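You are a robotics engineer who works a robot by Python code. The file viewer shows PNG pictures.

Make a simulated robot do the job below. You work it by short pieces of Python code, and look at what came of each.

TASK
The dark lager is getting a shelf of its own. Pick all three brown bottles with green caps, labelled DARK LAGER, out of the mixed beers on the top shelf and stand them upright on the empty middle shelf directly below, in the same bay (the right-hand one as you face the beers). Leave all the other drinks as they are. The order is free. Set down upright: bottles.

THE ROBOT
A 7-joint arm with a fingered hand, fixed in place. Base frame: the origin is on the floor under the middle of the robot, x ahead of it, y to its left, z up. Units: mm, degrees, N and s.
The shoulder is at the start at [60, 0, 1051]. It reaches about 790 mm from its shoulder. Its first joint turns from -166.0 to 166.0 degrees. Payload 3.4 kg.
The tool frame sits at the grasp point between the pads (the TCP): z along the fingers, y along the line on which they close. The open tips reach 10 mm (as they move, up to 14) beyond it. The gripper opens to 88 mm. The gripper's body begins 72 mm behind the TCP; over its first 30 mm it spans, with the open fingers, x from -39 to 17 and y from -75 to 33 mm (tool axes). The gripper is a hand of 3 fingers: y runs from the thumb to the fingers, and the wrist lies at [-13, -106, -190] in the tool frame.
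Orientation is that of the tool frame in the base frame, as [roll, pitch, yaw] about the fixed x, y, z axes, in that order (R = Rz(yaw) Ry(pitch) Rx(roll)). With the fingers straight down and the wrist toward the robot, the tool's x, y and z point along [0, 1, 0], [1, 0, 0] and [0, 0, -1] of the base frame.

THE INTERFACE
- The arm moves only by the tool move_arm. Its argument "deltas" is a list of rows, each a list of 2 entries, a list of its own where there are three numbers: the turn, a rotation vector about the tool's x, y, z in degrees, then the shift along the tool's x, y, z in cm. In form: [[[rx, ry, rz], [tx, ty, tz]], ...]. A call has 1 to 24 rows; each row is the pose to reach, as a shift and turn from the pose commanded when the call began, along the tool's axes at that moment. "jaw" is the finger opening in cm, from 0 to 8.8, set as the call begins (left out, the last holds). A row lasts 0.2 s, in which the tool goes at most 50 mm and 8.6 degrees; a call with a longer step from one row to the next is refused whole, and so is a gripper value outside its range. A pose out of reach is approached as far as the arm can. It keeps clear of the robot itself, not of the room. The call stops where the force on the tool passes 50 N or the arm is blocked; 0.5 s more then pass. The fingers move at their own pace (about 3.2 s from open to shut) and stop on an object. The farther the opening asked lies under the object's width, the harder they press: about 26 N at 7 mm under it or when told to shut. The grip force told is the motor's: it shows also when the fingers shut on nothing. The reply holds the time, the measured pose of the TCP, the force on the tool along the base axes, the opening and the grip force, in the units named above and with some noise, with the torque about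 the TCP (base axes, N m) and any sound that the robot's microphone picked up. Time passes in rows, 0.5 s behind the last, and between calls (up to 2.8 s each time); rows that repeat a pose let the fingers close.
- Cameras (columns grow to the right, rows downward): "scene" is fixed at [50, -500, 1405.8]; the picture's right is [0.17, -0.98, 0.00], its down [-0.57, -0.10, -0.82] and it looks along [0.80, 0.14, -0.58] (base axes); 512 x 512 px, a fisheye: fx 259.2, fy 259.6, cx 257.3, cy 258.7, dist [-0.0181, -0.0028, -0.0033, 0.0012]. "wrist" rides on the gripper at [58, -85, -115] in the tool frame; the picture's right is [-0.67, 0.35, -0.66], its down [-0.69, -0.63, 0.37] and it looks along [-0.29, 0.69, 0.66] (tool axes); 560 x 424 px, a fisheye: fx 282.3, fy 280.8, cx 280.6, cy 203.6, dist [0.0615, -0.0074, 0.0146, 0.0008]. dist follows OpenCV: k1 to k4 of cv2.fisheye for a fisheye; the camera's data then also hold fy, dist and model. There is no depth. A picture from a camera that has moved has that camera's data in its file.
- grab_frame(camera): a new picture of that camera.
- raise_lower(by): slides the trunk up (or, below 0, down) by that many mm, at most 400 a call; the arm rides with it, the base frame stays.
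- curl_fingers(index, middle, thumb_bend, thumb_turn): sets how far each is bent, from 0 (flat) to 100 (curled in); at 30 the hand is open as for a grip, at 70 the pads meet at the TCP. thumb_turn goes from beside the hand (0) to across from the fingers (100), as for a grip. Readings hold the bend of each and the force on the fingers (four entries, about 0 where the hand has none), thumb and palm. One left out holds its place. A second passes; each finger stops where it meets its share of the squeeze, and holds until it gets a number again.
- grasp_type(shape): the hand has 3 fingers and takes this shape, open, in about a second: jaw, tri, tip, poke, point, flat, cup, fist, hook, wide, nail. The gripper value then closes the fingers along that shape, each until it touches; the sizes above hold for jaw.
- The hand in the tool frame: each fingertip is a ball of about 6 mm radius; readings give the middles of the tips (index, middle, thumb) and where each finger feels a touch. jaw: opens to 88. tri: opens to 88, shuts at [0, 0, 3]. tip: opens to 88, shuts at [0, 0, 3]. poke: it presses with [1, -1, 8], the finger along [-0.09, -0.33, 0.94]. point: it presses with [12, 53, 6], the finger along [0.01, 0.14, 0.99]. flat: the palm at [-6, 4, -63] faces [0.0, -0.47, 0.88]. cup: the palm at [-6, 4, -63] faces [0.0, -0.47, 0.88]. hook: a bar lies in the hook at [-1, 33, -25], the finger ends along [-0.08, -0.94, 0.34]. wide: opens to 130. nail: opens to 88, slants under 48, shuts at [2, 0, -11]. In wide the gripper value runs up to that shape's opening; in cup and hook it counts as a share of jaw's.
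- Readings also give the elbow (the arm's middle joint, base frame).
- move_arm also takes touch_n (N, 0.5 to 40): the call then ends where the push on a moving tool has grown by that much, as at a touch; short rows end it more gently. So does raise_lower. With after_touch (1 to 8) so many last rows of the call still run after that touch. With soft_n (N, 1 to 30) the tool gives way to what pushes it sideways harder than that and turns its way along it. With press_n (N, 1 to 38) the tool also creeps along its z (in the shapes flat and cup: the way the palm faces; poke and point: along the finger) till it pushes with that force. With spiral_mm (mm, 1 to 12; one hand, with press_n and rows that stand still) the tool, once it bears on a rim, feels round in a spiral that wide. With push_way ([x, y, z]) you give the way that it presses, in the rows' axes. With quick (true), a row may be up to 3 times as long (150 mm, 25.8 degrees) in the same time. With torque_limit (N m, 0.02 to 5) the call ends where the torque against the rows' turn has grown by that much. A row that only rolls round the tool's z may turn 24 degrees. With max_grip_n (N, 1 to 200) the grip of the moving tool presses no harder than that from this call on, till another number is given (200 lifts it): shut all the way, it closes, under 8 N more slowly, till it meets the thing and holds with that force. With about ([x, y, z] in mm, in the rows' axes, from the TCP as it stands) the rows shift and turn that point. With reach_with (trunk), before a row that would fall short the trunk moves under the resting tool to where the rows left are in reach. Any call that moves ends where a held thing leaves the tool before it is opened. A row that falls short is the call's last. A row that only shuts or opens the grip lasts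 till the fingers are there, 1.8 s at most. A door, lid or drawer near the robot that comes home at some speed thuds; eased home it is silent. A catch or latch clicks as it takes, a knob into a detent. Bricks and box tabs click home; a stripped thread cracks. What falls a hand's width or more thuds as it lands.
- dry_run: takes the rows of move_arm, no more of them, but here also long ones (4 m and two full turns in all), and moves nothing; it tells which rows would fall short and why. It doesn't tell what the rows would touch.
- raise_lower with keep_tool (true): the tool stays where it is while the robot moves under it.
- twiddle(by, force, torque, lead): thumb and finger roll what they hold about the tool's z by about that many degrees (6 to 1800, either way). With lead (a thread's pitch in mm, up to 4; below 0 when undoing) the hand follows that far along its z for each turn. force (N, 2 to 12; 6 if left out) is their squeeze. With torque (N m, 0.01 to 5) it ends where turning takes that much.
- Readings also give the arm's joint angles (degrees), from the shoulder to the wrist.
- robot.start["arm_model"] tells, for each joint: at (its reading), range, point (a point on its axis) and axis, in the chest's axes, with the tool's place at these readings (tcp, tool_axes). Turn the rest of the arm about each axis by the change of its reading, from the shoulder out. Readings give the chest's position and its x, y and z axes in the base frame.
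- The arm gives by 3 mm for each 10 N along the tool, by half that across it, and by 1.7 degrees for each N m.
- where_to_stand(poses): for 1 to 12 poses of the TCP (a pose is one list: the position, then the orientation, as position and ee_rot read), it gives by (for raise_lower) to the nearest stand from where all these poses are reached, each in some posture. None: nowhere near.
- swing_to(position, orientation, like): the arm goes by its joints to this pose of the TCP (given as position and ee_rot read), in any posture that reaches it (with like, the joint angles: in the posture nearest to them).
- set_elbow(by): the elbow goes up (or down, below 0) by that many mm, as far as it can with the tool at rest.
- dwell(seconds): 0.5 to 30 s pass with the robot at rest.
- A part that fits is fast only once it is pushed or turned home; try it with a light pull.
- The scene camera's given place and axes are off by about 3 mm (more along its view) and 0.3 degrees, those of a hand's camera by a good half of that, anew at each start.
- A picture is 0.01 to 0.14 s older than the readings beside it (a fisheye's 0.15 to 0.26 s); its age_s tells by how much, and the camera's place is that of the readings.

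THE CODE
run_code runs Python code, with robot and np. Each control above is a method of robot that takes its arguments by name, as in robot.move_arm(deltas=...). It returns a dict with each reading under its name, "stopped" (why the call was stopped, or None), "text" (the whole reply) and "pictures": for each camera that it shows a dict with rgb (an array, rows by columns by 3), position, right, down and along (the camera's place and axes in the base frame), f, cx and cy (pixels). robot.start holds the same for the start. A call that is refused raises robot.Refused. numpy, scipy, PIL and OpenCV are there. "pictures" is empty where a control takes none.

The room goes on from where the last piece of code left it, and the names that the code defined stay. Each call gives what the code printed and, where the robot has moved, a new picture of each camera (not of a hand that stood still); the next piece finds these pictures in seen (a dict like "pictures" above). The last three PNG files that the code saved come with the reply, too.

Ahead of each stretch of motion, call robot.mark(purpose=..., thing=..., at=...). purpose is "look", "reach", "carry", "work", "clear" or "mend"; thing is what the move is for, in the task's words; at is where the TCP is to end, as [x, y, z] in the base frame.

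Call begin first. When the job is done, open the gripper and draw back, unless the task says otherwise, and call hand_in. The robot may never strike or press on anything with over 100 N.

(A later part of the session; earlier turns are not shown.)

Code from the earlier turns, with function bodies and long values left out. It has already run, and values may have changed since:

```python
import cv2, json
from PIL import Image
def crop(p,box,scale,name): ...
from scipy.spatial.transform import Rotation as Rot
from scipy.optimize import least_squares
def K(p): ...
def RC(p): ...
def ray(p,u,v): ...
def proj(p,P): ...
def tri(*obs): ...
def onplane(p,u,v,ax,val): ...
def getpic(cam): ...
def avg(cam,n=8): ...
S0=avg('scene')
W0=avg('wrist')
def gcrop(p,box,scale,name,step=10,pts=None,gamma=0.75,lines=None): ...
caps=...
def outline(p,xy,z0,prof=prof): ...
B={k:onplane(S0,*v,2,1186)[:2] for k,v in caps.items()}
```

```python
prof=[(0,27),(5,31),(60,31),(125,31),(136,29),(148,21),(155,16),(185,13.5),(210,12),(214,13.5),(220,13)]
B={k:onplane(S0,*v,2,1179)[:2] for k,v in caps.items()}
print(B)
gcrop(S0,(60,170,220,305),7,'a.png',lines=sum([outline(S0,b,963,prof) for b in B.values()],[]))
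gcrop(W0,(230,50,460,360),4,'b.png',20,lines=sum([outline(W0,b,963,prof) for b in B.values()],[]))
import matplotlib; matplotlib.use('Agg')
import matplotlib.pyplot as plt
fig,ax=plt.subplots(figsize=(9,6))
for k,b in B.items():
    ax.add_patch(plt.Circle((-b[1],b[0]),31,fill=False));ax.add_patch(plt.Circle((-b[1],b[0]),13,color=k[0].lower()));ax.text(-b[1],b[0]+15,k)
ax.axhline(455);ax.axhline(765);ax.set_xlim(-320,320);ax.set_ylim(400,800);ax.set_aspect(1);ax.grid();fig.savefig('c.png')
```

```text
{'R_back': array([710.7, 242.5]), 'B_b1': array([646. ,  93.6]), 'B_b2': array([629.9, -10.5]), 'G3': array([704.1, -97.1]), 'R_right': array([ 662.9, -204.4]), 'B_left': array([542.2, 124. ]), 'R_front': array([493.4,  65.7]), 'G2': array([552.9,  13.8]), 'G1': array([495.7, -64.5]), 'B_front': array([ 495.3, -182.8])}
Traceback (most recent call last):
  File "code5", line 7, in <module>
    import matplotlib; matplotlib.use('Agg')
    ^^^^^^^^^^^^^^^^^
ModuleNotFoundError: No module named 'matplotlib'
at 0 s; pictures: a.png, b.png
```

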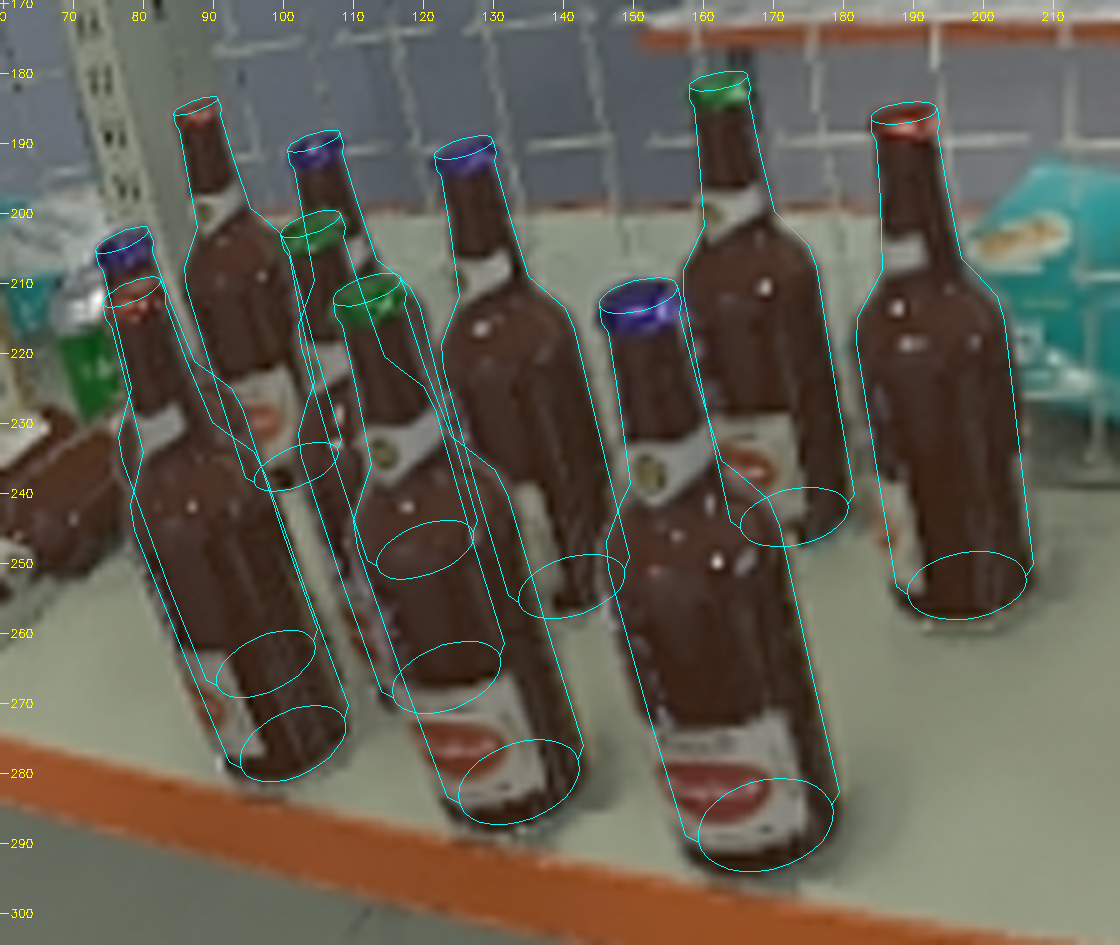

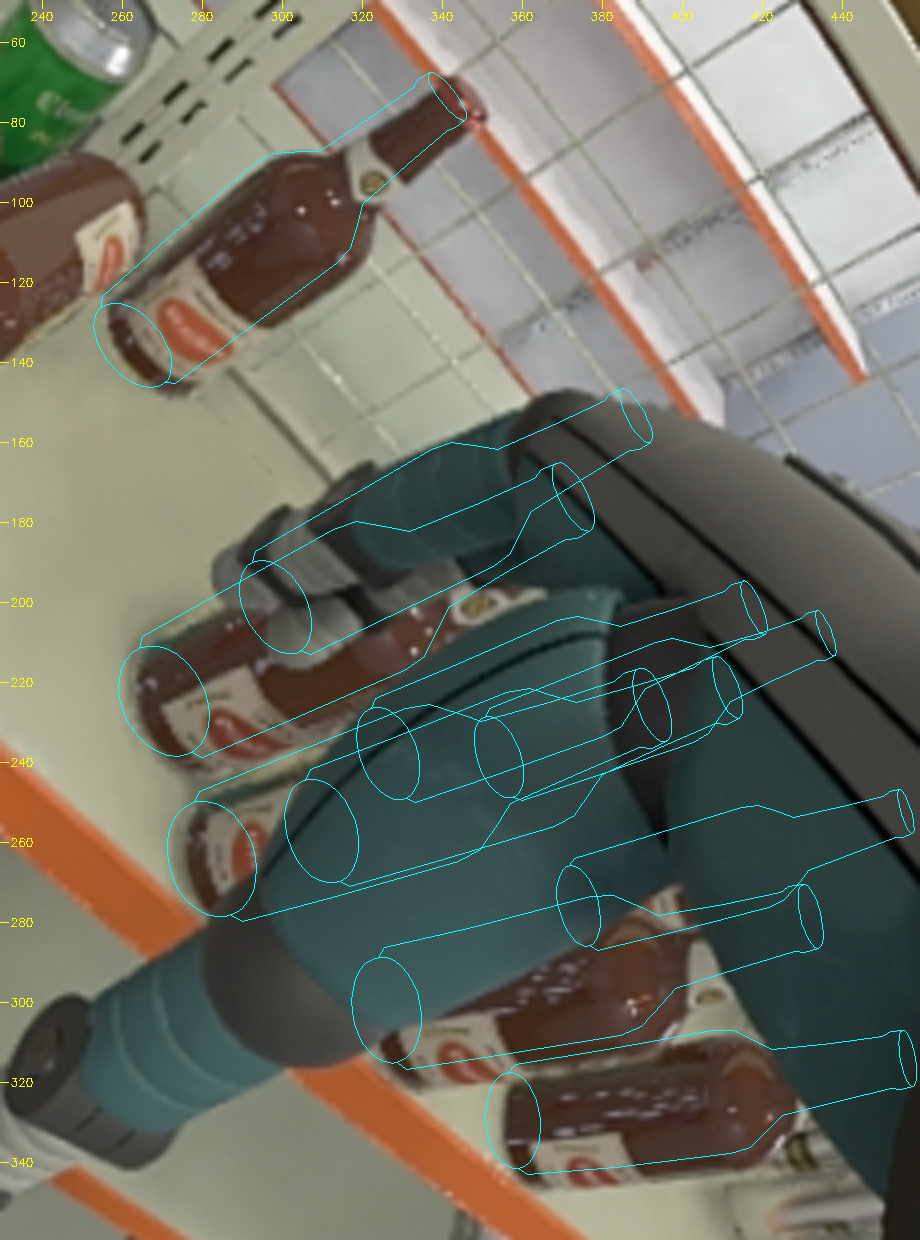

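```python
B={k:onplane(S0,*v,2,1181)[:2] for k,v in caps.items()}
AM=robot.start['arm_model']
def fk(q,chest=np.array([0,0.9,1050.8])):
    R=np.eye(3);t=np.zeros(3);pts=[]
    for i in range(7):
        p=np.array(AM['point'][i]);a=np.array(AM['axis'][i]);a=a/np.linalg.norm(a)
        pts.append(R@p+t+chest)
        Ri=Rot.from_rotvec(a*np.radians(q[i]-AM['at'][i])).as_matrix()
        t=R@(p-Ri@p)+t;R=R@Ri
    return R@np.array(AM['tcp'])+t+chest,R@np.array(AM['tool_axes']).T,np.array(pts)
def ik(P,R,q0,chest=np.array([0,0.9,1050.8])):
    q=np.array(q0,float)
    def e(q):
        p,r,_=fk(q,chest);return np.r_[(p-P)/5,np.degrees(Rot.from_matrix(r@R.T).as_rotvec())]
    for _ in range(30):
        e0=e(q)
        if np.abs(e0).max()<.02:break
        J=np.array([(e(q+d*.01)-e0)/.01 for d in np.eye(7)]).T
        dq=-J.T@np.linalg.solve(J@J.T+1e-3*np.eye(6),e0);q+=dq*min(1,8/np.abs(dq).max())
    return q
def ori(yaw,pitch=0):
    R0=np.array([[0,0,1.],[0,-1,0],[1,0,0]]).T
    return Rot.from_euler('z',yaw,degrees=True).as_matrix()@Rot.from_euler('y',pitch,degrees=True).as_matrix()@R0
def Rof(r): return Rot.from_euler('xyz',r['ee_rot'],degrees=True).as_matrix()
from scipy.spatial.transform import Slerp
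from scipy.interpolate import PchipInterpolator
cmd=[np.array(robot.start['position'],float),Rof(robot.start)]
last=robot.start
def path(wps,start=None,v=35,w=7.5,ease=True):
    """smooth path through waypoints (P,R); returns row poses"""
    start=start or cmd
    Ps=np.array([start[0]]+[np.array(p,float) for p,_ in wps]);Rs=Rot.from_matrix([start[1]]+[r for _,r in wps])
    seg=np.maximum(np.maximum(np.linalg.norm(np.diff(Ps,axis=0),axis=1)/v,np.degrees((Rs[1:]*Rs[:-1].inv()).magnitude())/w),1e-3)
    s=np.r_[0,np.cumsum(seg)];fp=PchipInterpolator(s,Ps);fr=Slerp(s,Rs)
    n=int(np.ceil(s[-1]+(1.6 if ease else 0)))
    wt=np.ones(n)
    if ease and n>=4: wt[0]=wt[-1]=.4;wt[1]=wt[-2]=.8
    u=np.minimum(np.cumsum(wt)/wt.sum()*s[-1],s[-1])
    return [(fp(a),fr(a).as_matrix()) for a in u]
def rows(poses,start=None):
    P0,R0=start or cmd
    return [[np.degrees(Rot.from_matrix(R0.T@R).as_rotvec()).round(3).tolist(),(R0.T@(P-P0)/10).round(3).tolist()] for P,R in poses]
def sim(poses,q,show=1):
    for i,(P,R) in enumerate(poses):
        q=ik(P,R,q);_,_,pts=fk(q)
        if show and (i%show==0 or i==len(poses)-1): print(i,P.round(),'q',q.round(),'el',pts[3].round(),'wr',pts[5].round())
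    return q
print(B)
q=np.array(last['joint angles'])
p1=path([([400,-68,1150],ori(-10))]);q=sim(p1,q,3);print(robot.dry_run(deltas=rows(p1))['text'])
p2=path([([492,-68,1150],ori(0))],p1[-1]);q=sim(p2,q,3)
p3=path([([492,-68,1170],ori(0)),([385,-80,1165],ori(-25)),([385,-150,830],ori(-25)),([530,-190,815],ori(-5))],p2[-1]);q=sim(p3,q,2)
print(robot.dry_run(deltas=rows(p1[3::4]+[p1[-1],p2[-1]]+p3[1::2]))['text'])
print('trunk box',[onplane(S0,108,407,2,z) for z in (700,800,850)],[onplane(S0,30,360,2,z) for z in (700,800,850)])
print('bin',tri((S0,125,432),(W0,83,338)))
```

```text
{'R_back': array([704.9, 236. ]), 'B_b1': array([640.8,  88.4]), 'B_b2': array([624.8, -14.8]), 'G3': array([ 698.4, -100.7]), 'R_right': array([ 657.5, -207. ]), 'B_left': array([537.8, 118.5]), 'R_front': array([489.4,  60.7]), 'G2': array([548.4,   9.3]), 'G1': array([491.8, -68.3]), 'B_front': array([ 491.4, -185.6])}
0 [ 298.  222. 1213.] q [-47. -20.   8.  99. -29.  78.  58.] el [  18.  -39. 1307.] wr [ 187.  208. 1399.]
3 [ 315.  174. 1202.] q [-42. -35.   9. 117. -36.  66.  75.] el [ -32.  -76. 1285.] wr [ 163.  158. 1357.]
6 [ 333.  123. 1191.] q [-32. -47.  11. 133. -46.  55.  96.] el [ -84.  -84. 1253.] wr [ 147.  120. 1305.]
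9 [ 351.   72. 1180.] q [-18. -55.  16. 146. -56.  44. 122.] el [-127.  -53. 1227.] wr [ 146.   96. 1250.]
12 [ 369.   21. 1169.] q [  1. -58.  25. 155. -69.  35. 156.] el [-142.   18. 1216.] wr [ 163.   83. 1200.]
15 [ 387.  -31. 1158.] q [ 23. -53.  40. 157. -83.  34. 199.] el [-107.   95. 1229.] wr [ 197.   75. 1159.]
18 [ 400.  -68. 1150.] q [ 37. -43.  51. 154. -88.  42. 223.] el [ -54.  119. 1255.] wr [ 231.   69. 1137.]
would fall short: row 11, 12, 13, 14, 15, 16, 17, 18, 19 (row 11: joint 4 at its end (1 is at the shoulder); short by 10.0 mm and 4.0 degrees; the last pose is in reach with the trunk moved by -100.0 mm; with reach_with the robot looks for a place from which the rows are in reach)
fingertips at the last pose, as now bent (base frame): [[395.0, -117.0, 1156.0], [396.0, -118.0, 1142.0], [412.0, -19.0, 1152.0]]
0 [ 411.  -68. 1150.] q [ 39. -41.  52. 152. -92.  41. 226.] el [ -42.  120. 1261.] wr [ 240.   66. 1137.]
3 [ 481.  -68. 1150.] q [  53.  -25.   58.  143. -116.   43.  240.] el [  29.   91. 1295.] wr [ 294.   42. 1137.]
4 [ 492.  -68. 1150.] q [  55.  -22.   59.  141. -120.   44.  241.] el [  39.   82. 1300.] wr [ 302.   38. 1137.]
0 [ 492.  -68. 1167.] q [  54.  -25.   56.  140. -117.   39.  239.] el [  29.   92. 1295.] wr [ 302.   38. 1154.]
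2 [ 443.  -72. 1169.] q [ 49. -35.  57. 143. -90.  44. 222.] el [  -6.  120. 1275.] wr [ 279.   71. 1156.]
4 [ 385.  -81. 1164.] q [ 43. -40.  58. 145. -71.  56. 211.] el [ -33.  126. 1261.] wr [ 258.   95. 1151.]
6 [ 385.  -92. 1122.] q [ 50. -36.  68. 149. -76.  56. 224.] el [  -7.  131. 1268.] wr [ 258.   84. 1109.]
8 [ 385. -105. 1039.] q [ 82. -33. 103. 152. -82.  58. 249.] el [  72.  152. 1265.] wr [ 258.   71. 1026.]
10 [ 385. -120.  944.] q [104. -57. 132. 146. -79.  50. 272.] el [ 143.  217. 1173.] wr [258.  56. 931.]
12 [ 385. -136.  864.] q [114. -76. 143. 136. -76.  48. 283.] el [ 183.  229. 1089.] wr [258.  41. 852.]
14 [ 386. -152.  829.] q [117. -85. 146. 130. -77.  47. 290.] el [ 195.  225. 1046.] wr [255.  22. 816.]
16 [ 434. -169.  819.] q [118. -96. 139. 125. -92.  41. 303.] el [199. 217. 997.] wr [278. -18. 807.]
18 [ 512. -186.  815.] q [ 125. -105.  129.  113. -106.   38.  312.] el [224. 186. 962.] wr [337. -59. 802.]
19 [ 530. -190.  815.] q [ 128. -107.  127.  110. -109.   38.  314.] el [231. 176. 956.] wr [350. -68. 802.]
would fall short: row 3, 4, 5, 6, 7, 8, 9, 10, 11, 12, 13, 14, 15, 16 (row 3: joint 4 at its end (1 is at the shoulder); short by 35.0 mm and 14.0 degrees; another posture of the arm reaches the last pose; with reach_with the robot looks for a place from which the rows are in reach)
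fingertips at the last pose, as now bent (base frame): [[531.0, -238.0, 821.0], [531.0, -239.0, 807.0], [538.0, -140.0, 817.0]]
trunk box [array([190.6, -17.4, 700. ]), array([170.7, -85.8, 800. ]), array([ 160.7, -120. ,  850. ])] [array([195.4, 436.6, 700. ]), array([174.8, 303.9, 800. ]), array([164.5, 237.5, 850. ])]
bin (array([214.9, 197.2, 151. ]), [array([ 0.9, -1.3]), array([-1.8,  1.7])])
at 0 s; pictures: scene, wrist
```

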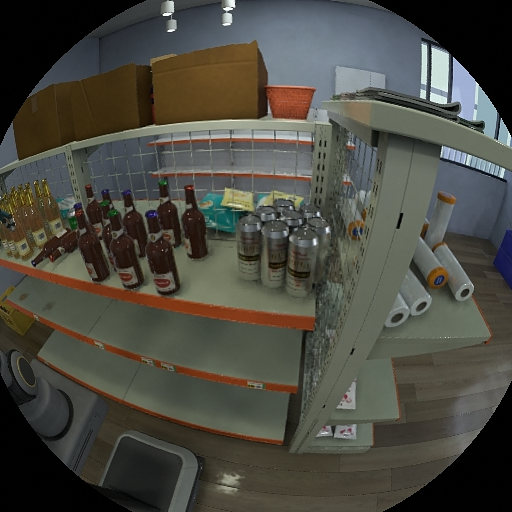

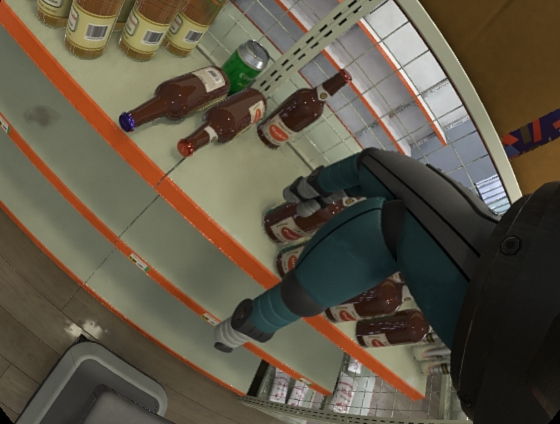

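```python
RNG=np.array(AM['range'])
def swivel(pts):
    s,e,w=pts[1],pts[3],pts[5];n=(w-s)/np.linalg.norm(w-s);u=np.array([0,0,1.])-n*n[2];u/=np.linalg.norm(u);r=np.cross(n,u)
    return np.degrees(np.arctan2((e-s)@r,(e-s)@u))
def iks(P,R,sw,q0,cz):
    ch=np.array([0,.9,cz])
    def e(q):
        p,r,pts=fk(q,ch);return np.r_[(p-P)/5,np.degrees(Rot.from_matrix(r@R.T).as_rotvec()),(swivel(pts)-sw+180)%360-180]
    s=least_squares(e,q0,max_nfev=60);q=(s.x+180)%360-180
    return q,s.cost,fk(q,ch)[2]
print('start swivel',swivel(fk(last['joint angles'])[2]))
keys=[('pre',[395,-68,1160],15),('G1',[492,-68,1150],15),('G2',[549,9,1150],38),('G3',[698,-101,1150],20),('pl',[540,-170,1150],15),('pl',[540,30,1150],15)]
for cz in (890,):
  for n,P,yaw in keys:
    for q0 in ([0,-40,0,130,-60,40,150],):
      q=np.array(q0,float)
      for sw in (0,20,40,60,80,100,120):
        q,c,pts=iks(np.array(P,float),ori(yaw,8),sw,q,cz)
        print(cz,n,sw,q.round(),'m',np.minimum(q-RNG[:,0],RNG[:,1]-q).min().round(),'el',pts[3].round(),round(c,2))
```

```text
start swivel -4.066444473094002
890 pre 0 [  7. -49.   0. 129. -44.  22. 128.] m 18.0 el [-113.   21. 1086.] 0.0
890 pre 20 [-18. -51. -10. 129. -71.  37. 146.] m 18.0 el [-110.  -62. 1080.] 0.0
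890 pre 40 [-41. -56. -18. 129. -85.  53. 151.] m 18.0 el [ -81. -138. 1063.] 0.0
890 pre 60 [-62. -63. -23. 129. -97.  69. 151.] m 18.0 el [ -29. -198. 1038.] 0.0
890 pre 80 [ -81.  -71.  -25.  129. -107.   86.  148.] m 13.0 el [  38. -234. 1006.] 0.0
890 pre 100 [ -99.  -78.  -24.  129. -119.  101.  141.] m 6.0 el [ 114. -244.  973.] 0.0
890 pre 120 [-117.  -86.  -20.  129. -133.  115.  131.] m -2.0 el [ 188. -224.  941.] 0.0
890 G1 0 [  4. -28.   0. 119. -74.  19. 161.] m 11.0 el [ -29.    6. 1137.] 0.0
890 G1 20 [-33. -32. -24. 119. -91.  35. 165.] m 7.0 el [ -24.  -71. 1128.] 0.0
890 G1 40 [ -59.  -41.  -38.  119. -101.   50.  163.] m 9.0 el [   2. -141. 1104.] 0.0
890 G1 60 [ -78.  -53.  -43.  119. -111.   66.  158.] m 14.0 el [  45. -194. 1066.] 0.0
890 G1 80 [ -94.  -66.  -43.  119. -121.   80.  151.] m 18.0 el [ 100. -225. 1020.] 0.0
890 G1 100 [-109.  -78.  -39.  119. -133.   93.  141.] m 6.0 el [ 161. -229.  971.] 0.0
890 G1 120 [-124.  -89.  -33.  119. -146.  103.  129.] m -5.0 el [ 220. -206.  924.] 0.0
890 G2 0 [   5.  -16.    0.  110. -114.   -6. -161.] m 11.0 el [  23.    3. 1150.] 0.0
890 G2 20 [-47. -22. -40. 110. 102. -10. -31.] m 37.0 el [  26.  -69. 1141.] 0.0
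890 G2 40 [-72. -35. -52. 110.  86. -25. -27.] m 37.0 el [  46. -135. 1115.] 0.0
890 G2 60 [-88. -49. -54. 110.  76. -40. -31.] m 35.0 el [  81. -185. 1076.] 0.0
890 G2 80 [-100.  -63.  -51.  110.   67.  -54.  -38.] m 21.0 el [ 127. -214. 1027.] 0.0
890 G2 100 [-113.  -76.  -46.  110.   58.  -67.  -46.] m 8.0 el [ 179. -219.  975.] 0.0
890 G2 120 [-126.  -88.  -38.  110.   47.  -79.  -55.] m -4.0 el [ 229. -198.  926.] 0.0
890 G3 0 [  9.  19.  -0.  70. -49.  11. 135.] m 37.0 el [ 177.  -18. 1125.] 0.0
890 G3 20 [ 40.  24.  45.  70. -82.  21. 151.] m 21.0 el [ 174.  -64. 1118.] 0.0
890 G3 40 [ 53.  35.  72.  70. -99.  31. 151.] m 21.0 el [ 181. -106. 1098.] 0.0
890 G3 60 [  56.   47.   90.   70. -112.   41.  146.] m 26.0 el [ 195. -139. 1068.] 0.0
890 G3 80 [  54.   59.  105.   70. -124.   51.  139.] m 33.0 el [ 216. -158. 1031.] 0.0
890 G3 100 [  49.   71.  118.   70. -136.   59.  131.] m 28.0 el [ 241. -162.  992.] 0.0
890 G3 120 [  42.   81.  132.   70. -149.   65.  121.] m 15.0 el [ 266. -150.  955.] 0.0
890 pl 0 [ 24. -12.   0. 106.  29.   3.  56.] m 41.0 el [  43.    8. 1152.] 0.0
890 pl 20 [-36. -20. -48. 106. -87.  14. 159.] m 13.0 el [  23.  -60. 1143.] 0.0
890 pl 40 [-59. -34. -58. 106. -99.  29. 157.] m 15.0 el [  20. -126. 1117.] 0.0
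890 pl 60 [ -73.  -48.  -58.  106. -108.   43.  151.] m 21.0 el [  36. -183. 1077.] 0.0
890 pl 80 [ -85.  -62.  -54.  106. -117.   56.  144.] m 22.0 el [  68. -223. 1029.] 0.0
890 pl 100 [ -96.  -76.  -48.  106. -126.   69.  135.] m 8.0 el [ 113. -242.  977.] 0.0
890 pl 120 [-109.  -88.  -39.  106. -137.   80.  125.] m -4.0 el [ 164. -238.  928.] 0.0
890 pl 0 [-17. -14.   0. 108. -85.  39. 174.] m -2.0 el [  31.   -9. 1151.] 0.0
890 pl 20 [-72. -21. -42. 108. -98.  54. 173.] m -1.0 el [  61.  -75. 1142.] 0.0
890 pl 40 [ -96.  -35.  -54.  108. -109.   69.  169.] m 3.0 el [ 103. -127. 1116.] 0.0
890 pl 60 [-111.  -49.  -56.  108. -121.   82.  163.] m 9.0 el [ 154. -160. 1076.] 0.0
890 pl 80 [-124.  -63.  -52.  108. -134.   94.  154.] m 18.0 el [ 207. -170. 1027.] 0.0
890 pl 100 [-136.  -76.  -47.  108. -149.  103.  142.] m 8.0 el [ 255. -155.  976.] 0.0
890 pl 120 [-149.  -88.  -38.  108. -167.  109.  127.] m -4.0 el [ 293. -117.  927.] 0.0
at 0 s; pictures: none, as the robot has not moved
```

```python
for dz,pt in ((160,8),(170,12),(220,10)):
    o=lambda y:ori(y,pt)
    Z=1150+dz;Zm=1150+min(dz,170)
    seq=[([395,-80,Z],o(5)),([492,-68,Z],o(10)),([492,-68,Z+20],o(10)),([390,-90,Z+20],o(5)),([540,-200,Zm+15],o(0)),([540,-200,Zm],o(0)),([400,-120,Zm],o(10)),
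     ([400,-80,Z],o(25)),([549,9,Z],o(35)),([549,9,Z+20],o(35)),([480,-60,Z+20],o(20)),([390,-90,Z+20],o(5)),([540,-100,Zm],o(5)),([400,-100,Zm],o(15)),
     ([500,-70,Z],o(20)),([698,-101,Z],o(20)),([698,-101,Z+20],o(20)),([500,-70,Z+20],o(20)),([390,-60,Z+20],o(15)),([540,0,Zm],o(15)),([400,-30,Zm],o(15))]
    seq=[(np.array(p,float),r) for p,r in seq]
    r=robot.dry_run(deltas=rows(seq));print(dz,pt,r['text'])
print({k:v for k,v in r.items() if k!='pictures'})
```

```text
160 8 every row is in reach
fingertips at the last pose, as now bent (base frame): [[417.0, -77.0, 1316.0], [416.0, -78.0, 1302.0], [390.0, 18.0, 1311.0]]
170 12 every row is in reach
fingertips at the last pose, as now bent (base frame): [[417.0, -77.0, 1326.0], [416.0, -78.0, 1312.0], [390.0, 18.0, 1321.0]]
220 10 every row is in reach
fingertips at the last pose, as now bent (base frame): [[417.0, -77.0, 1326.0], [416.0, -78.0, 1312.0], [390.0, 18.0, 1321.0]]
{'stopped': None, 'text': 'every row is in reach\nfingertips at the last pose, as now bent (base frame): [[417.0, -77.0, 1326.0], [416.0, -78.0, 1312.0], [390.0, 18.0, 1321.0]]', 'every row is in reach': '', 'fingertips at the last pose, as now bent (base frame)': [[417.0, -77.0, 1326.0], [416.0, -78.0, 1312.0], [390.0, 18.0, 1321.0]]}
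at 0 s; pictures: scene, wrist
```

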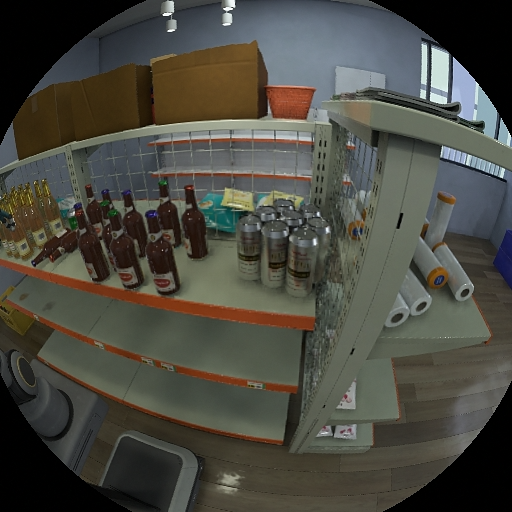

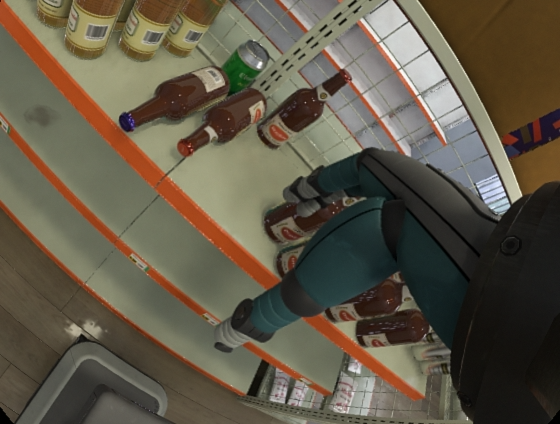

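```python
PIT=10
def show(r):
    print({k:r.get(k) for k in ('stopped','t','position','ee_rot','wrist_force','moment','opening','gripper_force','finger forces','fingertips','joint angles','elbow','chest position')})
    std=('t:','position','ee_rot','wrist_force','moment','opening','gripper_force','shape','bend','finger forces','fingertips:','joint angles','elbow','trunk travel','chest')
    for l in r['text'].split('\n'):
        if not l.startswith(std): print('  >',l)
def go(poses,**kw):
    global cmd,last
    r=robot.move_arm(deltas=rows(poses),**kw);last=r
    cmd=[np.array(poses[-1][0]),poses[-1][1]]
    if r['stopped']: cmd=[np.array(r['position'],float),Rof(r)]
    show(r);return r
def trunk(by,**kw):
    global cmd,last
    r=robot.raise_lower(by=by,**kw);last=r
    cmd=[cmd[0]+[0,0,by],cmd[1]]
    if r['stopped']: cmd=[np.array(r['position'],float),Rof(r)]
    show(r);return r
pre=[410,-80,1152]
robot.mark(purpose='reach',thing='front dark lager bottle (green cap)',at=pre)
r=trunk(-170)
p=path([(pre,ori(8,PIT))])
d=robot.dry_run(deltas=rows(p));print(len(p),d['text'])
if not r['stopped'] and 'every row' in d['text']: go(p,jaw=6.0)
```

```text
{'stopped': None, 't': 2.5, 'position': [296.6, 229.8, 1046.9], 'ee_rot': [180.0, 0.2, 89.9], 'wrist_force': [-0.3, 0.1, 0.1], 'moment': [-0.01, -0.02, 0.0], 'opening': 87.6, 'gripper_force': 0.1, 'finger forces': [0.0, 0.1, 0.0, 0.0, 0.0, 0.0], 'fingertips': [[4.8, 48.8, 2.3], [-9.1, 49.3, 3.1], [-0.7, -50.2, 1.1]], 'joint angles': [-47.8, -17.5, 7.9, 95.6, -28.0, 80.3, 55.3], 'elbow': [27.3, -33.2, 1137.2], 'chest position': [-1.2, 2.5, 880.7]}
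17 every row is in reach
fingertips at the last pose, as now bent (base frame): [[421.0, -129.0, 1158.0], [420.0, -130.0, 1144.0], [406.0, -31.0, 1153.0]]
{'stopped': None, 't': 7.6, 'position': [411.8, -79.8, 1153.0], 'ee_rot': [179.1, -80.2, 8.9], 'wrist_force': [0.1, -0.2, 0.5], 'moment': [0.01, 0.02, -0.05], 'opening': 59.7, 'gripper_force': 0.0, 'finger forces': [0.0, 0.0, 0.0, 0.0, 0.0, 0.0], 'fingertips': [[5.5, 35.6, 3.7], [-8.9, 36.6, 2.8], [0.9, -36.6, 3.0]], 'joint angles': [-45.1, -49.3, -20.6, 124.8, -89.4, 60.4, 155.2], 'elbow': [-58.3, -134.5, 1077.5], 'chest position': [-1.2, 2.1, 880.6]}
  > joints allow a turn about the tool's z of: [140.0, 0.0]
at 8 s; pictures: scene, wrist
```

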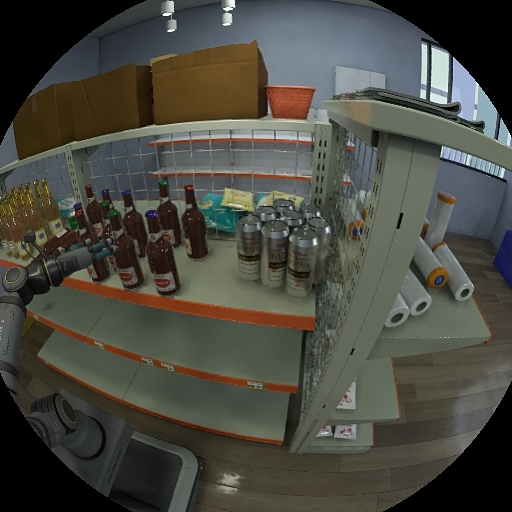

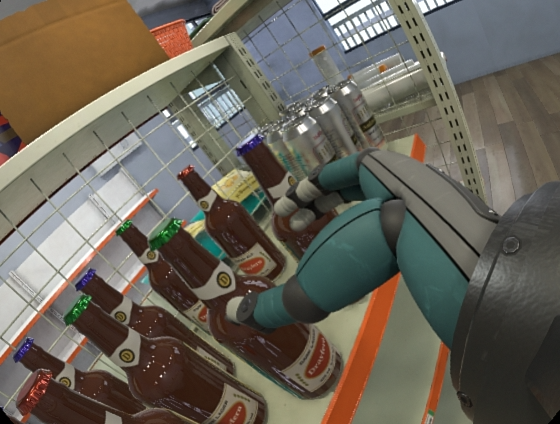

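```python
W1=avg('wrist');S1=avg('scene');L1=last
print({k:v for k,v in W1.items() if k!='rgb'})
gcrop(W1,(100,120,290,270),6,'a.png')
gcrop(W1,(0,250,190,424),6,'b.png')
gcrop(W1,(0,120,380,424),3,'c.png',20,lines=sum([outline(W1,b,963,prof) for b in B.values()],[]),pts=proj(W1,np.array(last['fingertips'])@Rof(last).T+last['position']))
```

```text
{'position': array([ 295.9,  -11.7, 1230.6]), 'right': array([-0.7, -0.5, -0.5]), 'down': array([ 0.2,  0.7, -0.7]), 'along': array([ 0.7, -0.6, -0.4]), 'f': 282.3, 'cx': 280.6, 'cy': 203.6, 'fy': 280.8, 'dist': array([ 0.1, -0. ,  0. ,  0. ]), 'model': 'fisheye', 'age_s': 0.246}
at 8 s; pictures: a.png, b.png, c.png
```

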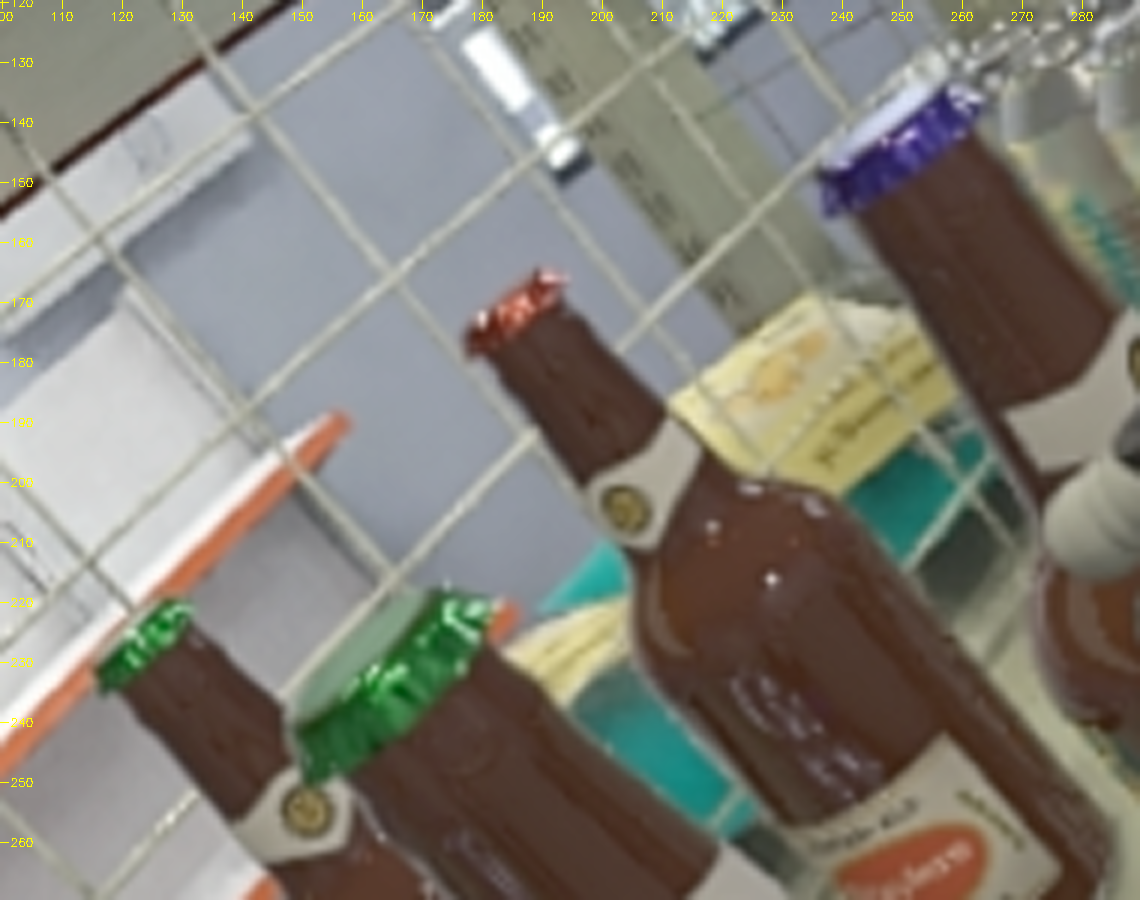

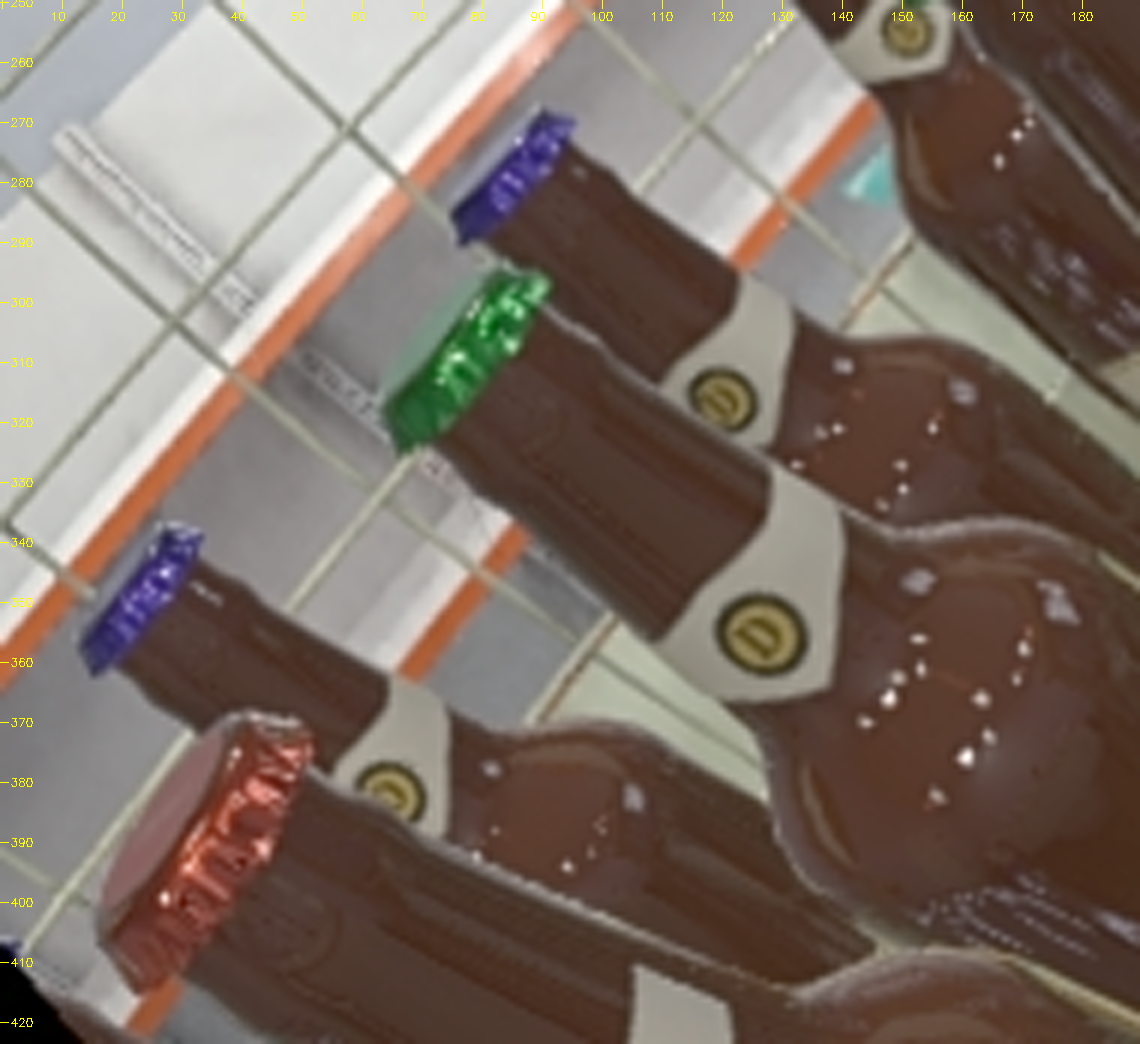

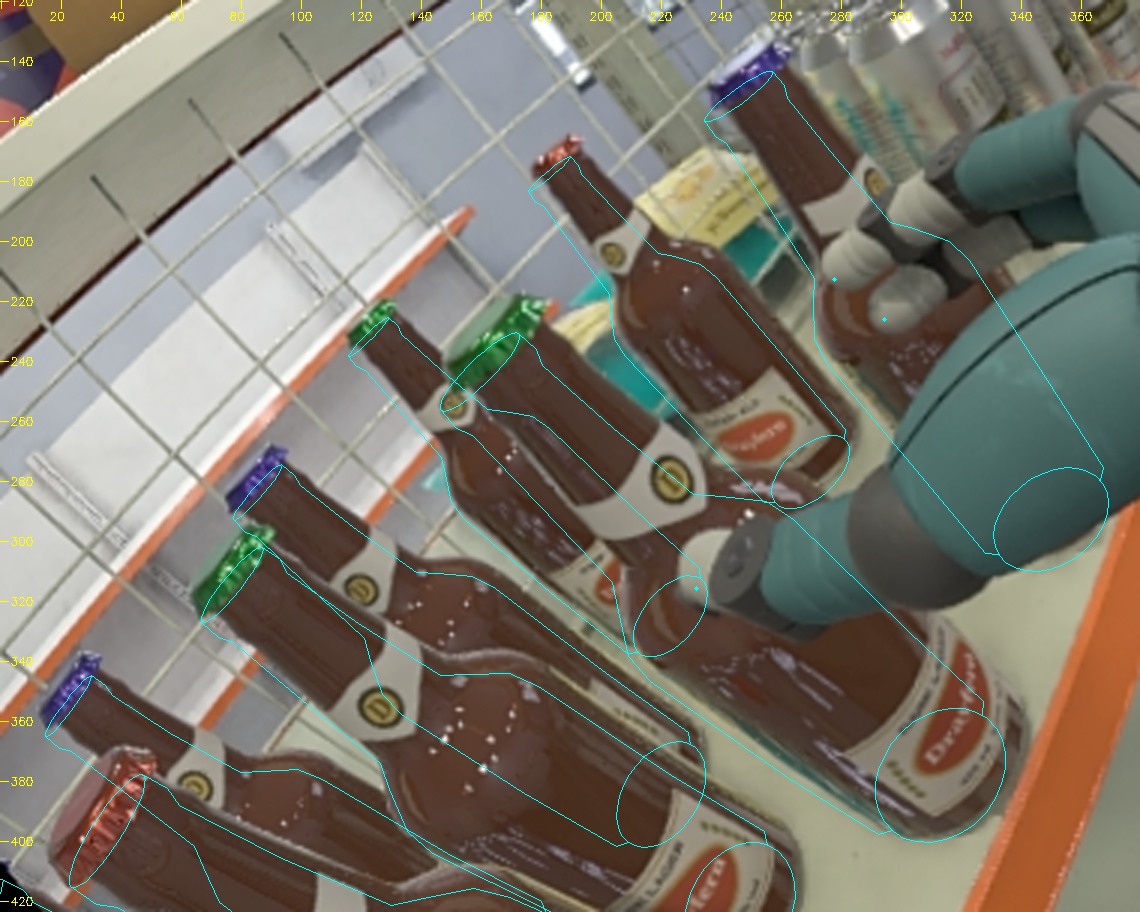

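```python
w1={'G1':(165.3,233.6),'G3':(123.5,227),'R_right':(185.5,171.3),'B_front':(249.3,143.5),'B_b2':(85.2,278.8),'G2':(77.5,309.2),'B_b1':(23.3,349),'R_front':(34.8,391.5)}
for k,v in w1.items(): print(k,tri((S0,*caps[k]),(W1,*v)))
tips=np.array(L1['fingertips'])@Rof(L1).T+L1['position']
gcrop(S1,(0,215,140,320),8,'a.png',pts=proj(S1,tips))
gcrop(W1,(210,180,330,340),6,'b.png',pts=proj(W1,tips))
print(proj(S1,tips),proj(W1,tips))
gcrop(W1,(260,300,380,424),7,'c.png')
```

```text
G1 (array([ 485.3,  -74.7, 1185.2]), [array([-0.1, -0.3]), array([1. , 0.6])])
G3 (array([ 690.4, -105.3, 1185.6]), [array([-0.2, -0.6]), array([1.2, 0.7])])
R_right (array([ 646.9, -211.9, 1186.5]), [array([-0.1, -0.6]), array([0.9, 0.6])])
B_front (array([ 485.1, -190.3, 1185.9]), [array([-0.1, -0.7]), array([1.4, 0.9])])
B_b2 (array([ 619.6,  -18.9, 1185.1]), [array([-0.2, -0.7]), array([1.8, 0.9])])
G2 (array([ 544.2,    5.2, 1184.5]), [array([-0.2, -0.5]), array([1.8, 0.9])])
B_b1 (array([ 631.9,   79.9, 1185.8]), [array([-0.2, -0.4]), array([1.4, 0.5])])
R_front (array([ 486.4,   57. , 1184.1]), [array([-0.2, -0.5]), array([2.5, 0.9])])
[[111.6 236.6]
 [113.  242.9]
 [ 87.9 239.2]] [[277.8 212.6]
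 [294.3 226.1]
 [231.8 315.8]]
at 8 s; pictures: a.png, b.png, c.png
```

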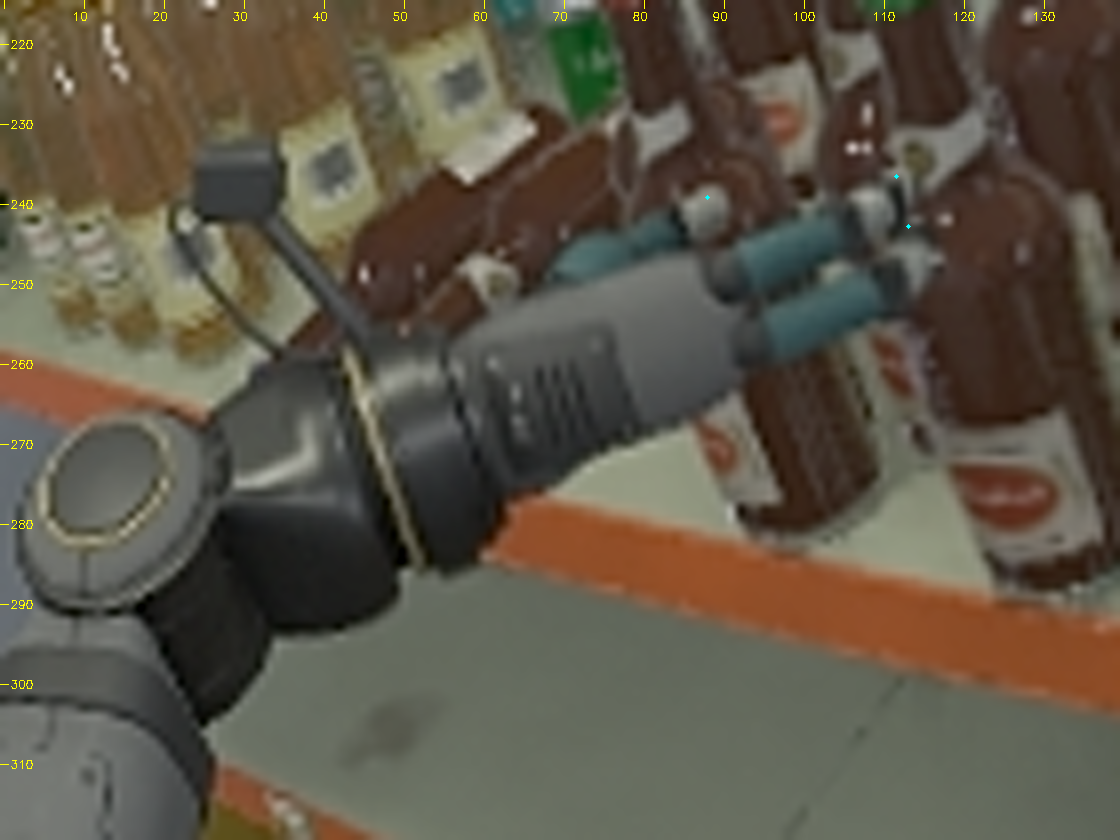

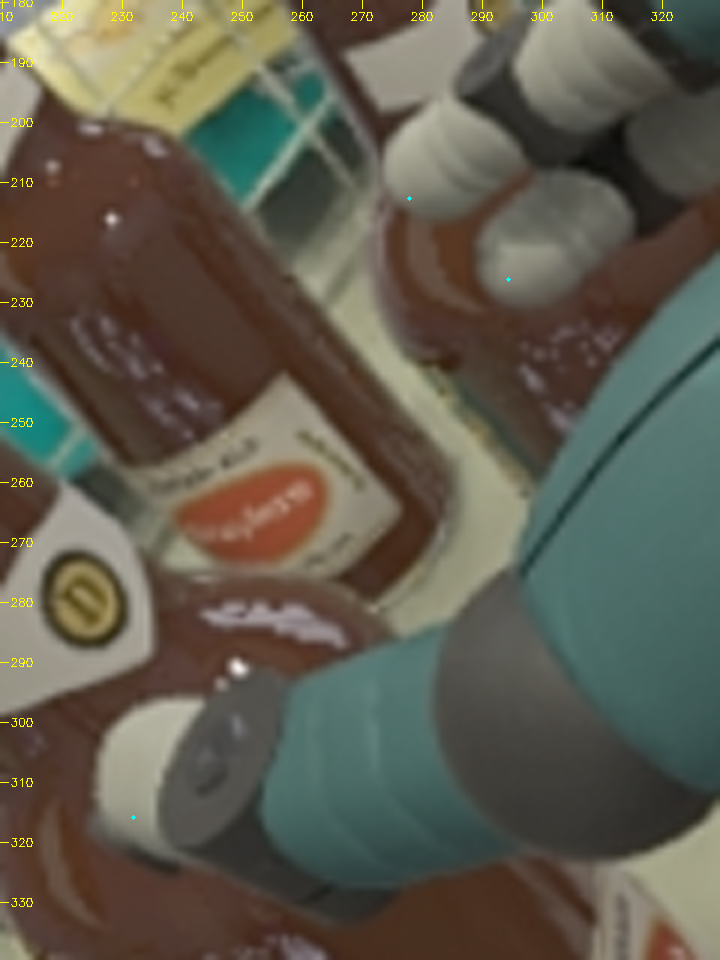

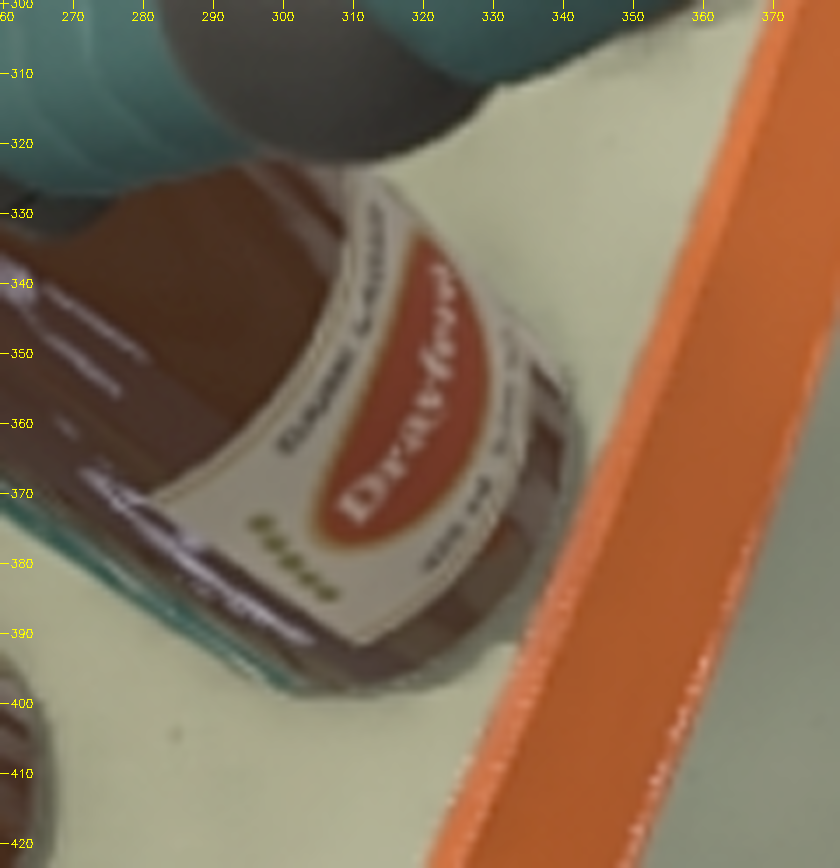

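```python
def adj(p,x):
    q=dict(p);Rc=RC(p);u,_,vt=np.linalg.svd(Rc);Rc=u@vt
    Rn=Rc@Rot.from_rotvec(np.radians(x[3:6])).as_matrix()
    q['position']=p['position']+Rc@x[:3];q['right'],q['down'],q['along']=Rn.T;return q
PICS={'S':S0,'W0':W0,'W1':W1}
OBS=[('S',k,v) for k,v in caps.items()]+[('W1',k,v) for k,v in w1.items()]+[('W0','R_back',(345.5,75))]
for n,a,b in [('f1',(33.5,263),(126.5,121.5)),('f2',(51.5,258),(184.5,147)),('f3',(98.5,344.5),(138.5,262)),('f4',(315,316.5),(424.5,397)),('f5',(297.5,385.7),(332,393)),('f6',(313.3,330),(414,400.5)),('f7',(256,384.5),(304.7,381))]:
    OBS+=[('S',n,a),('W0',n,b)]
OBS+=[('W1','f4',(417,135))]
FIX=[('S',tips[2],(87.7,241),1.),('W1',tips[0],(281,208),3.),('W1',tips[1],(297,222.5),3.),('W1',tips[2],(236,311),3.)]
def ba():
    names=sorted({o[1] for o in OBS});wn=[k for k in PICS if k!='S']
    X0=[]
    for n in names:
        ob=[(PICS[c],*v) for c,k,v in OBS if k==n]
        X0.append(tri(*ob)[0] if len(ob)>1 else onplane(*ob[0],2,1185))
    nb=13+6*len(wn)
    def cams(x):
        C={'S':adj(S0,x[:6])}
        for i,k in enumerate(wn): C[k]=adj(PICS[k],x[6:12]+x[13+6*i:19+6*i])
        return C
    def e(x):
        C=cams(x);X=dict(zip(names,x[nb:].reshape(-1,3)))
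        r=[x[:6]/[2.5,2.5,4,.25,.25,.25],x[6:12]/[1.5,1.5,2.5,.15,.15,.15],(x[13:nb].reshape(-1,6)/[.4,.4,.4,.07,.07,.07]).ravel()]
        r+=[(proj(C[c],X[k])-v)/((.35 if c=='S' else .7)*(2 if k[0]=='f' else 1)) for c,k,v in OBS]
        r+=[(proj(C[c],P)-v)/s for c,P,v,s in FIX]
        r+=[[(X[k][2]-x[12])/.3 for k in names if k in caps]]
        return np.concatenate(r)
    s=least_squares(e,np.r_[np.zeros(12),1185,np.zeros(6*len(wn)),np.ravel(X0)],loss='soft_l1')
    x=s.x;return x[:6],x[6:12],dict(zip(names,x[nb:].reshape(-1,3))),s.cost
xs,xw,X,c=ba()
print(np.round(xs,2).tolist(),np.round(xw,2).tolist(),c)
for k,v in X.items():print(k,v)
prof=[(0,27),(5,31),(60,31),(128,31),(140,28),(150,19),(157,16),(190,13),(212,12),(219,14),(225,13)]
A1=adj(W1,xw)
gcrop(A1,(0,120,380,424),3,'c.png',20,lines=sum([outline(A1,X[k],963,prof) for k in caps],[]))
```

```text
[-0.16, -0.11, -2.0, 0.09, -0.02, 0.17] [-1.75, 1.51, 1.09, -0.15, 0.01, -0.01] 6.470689857305509
B_b1 [ 636.    83.  1185.6]
B_b2 [ 622.4  -16.6 1185.5]
B_front [ 487.5 -188.  1185.6]
B_left [ 535.3  115.6 1185.5]
G1 [ 486.7  -72.5 1185.5]
G2 [ 545.4    7.1 1185.4]
G3 [ 694.2 -103.1 1185.5]
R_back [ 704.3  235.4 1185.5]
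R_front [ 486.5   58.2 1185.4]
R_right [ 651.  -210.2 1185.6]
f1 [ 448.9  406.8 1001.7]
f2 [ 492.4  324.9 1002.1]
f3 [443.7 237.2 611.1]
f4 [ 454.1 -561.9  969.3]
f5 [ 454.1 -561.8  620.7]
f6 [ 441.4 -563.2  937.4]
f7 [ 447.  -424.4  605.6]
at 8 s; pictures: c.png
```

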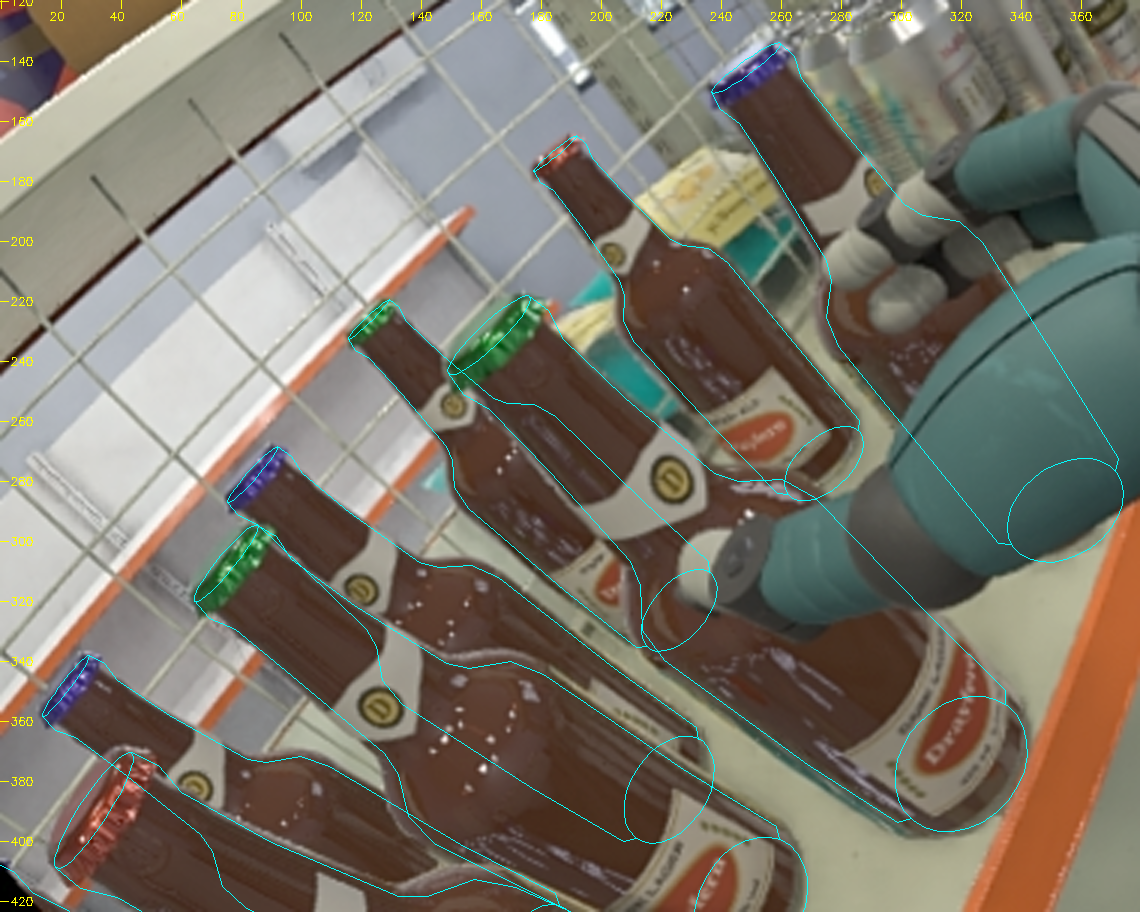

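```python
def sync():
    global cmd
    cmd=[np.array(last['position'],float),Rof(last)]
sync()
ZG=1157
g=np.r_[X['G1'][:2],ZG]-1.0*ori(8,0)[:,2]
robot.mark(purpose='reach',thing='front dark lager bottle (green cap)',at=g.tolist())
go(path([(g,ori(8,PIT))],v=22))
W2=avg('wrist');S2=avg('scene',4)
A=adj(W2,xw)
gcrop(A,(120,100,400,380),4,'a.png',20,lines=outline(A,X['G1'],963,prof),pts=proj(A,np.array(last['fingertips'])@Rof(last).T+last['position']))
gcrop(S2,(40,180,190,310),7,'b.png')
```

```text
{'stopped': None, 't': 9.2, 'position': [485.7, -73.8, 1158.5], 'ee_rot': [179.1, -80.2, 8.9], 'wrist_force': [-0.5, -0.6, -1.0], 'moment': [-0.02, -0.01, 0.02], 'opening': 59.7, 'gripper_force': 0.1, 'finger forces': [0.0, 0.0, 0.0, 0.0, 0.0, 0.1], 'fingertips': [[5.5, 35.6, 3.7], [-8.9, 36.6, 2.8], [0.9, -36.6, 3.0]], 'joint angles': [-49.5, -32.9, -30.4, 113.5, -91.9, 52.7, 161.0], 'elbow': [-5.2, -103.6, 1115.0], 'chest position': [-1.1, 2.1, 880.2]}
  > joints allow a turn about the tool's z of: [120.0, -60.0]
at 9 s; pictures: scene, wrist, a.png, b.png
```

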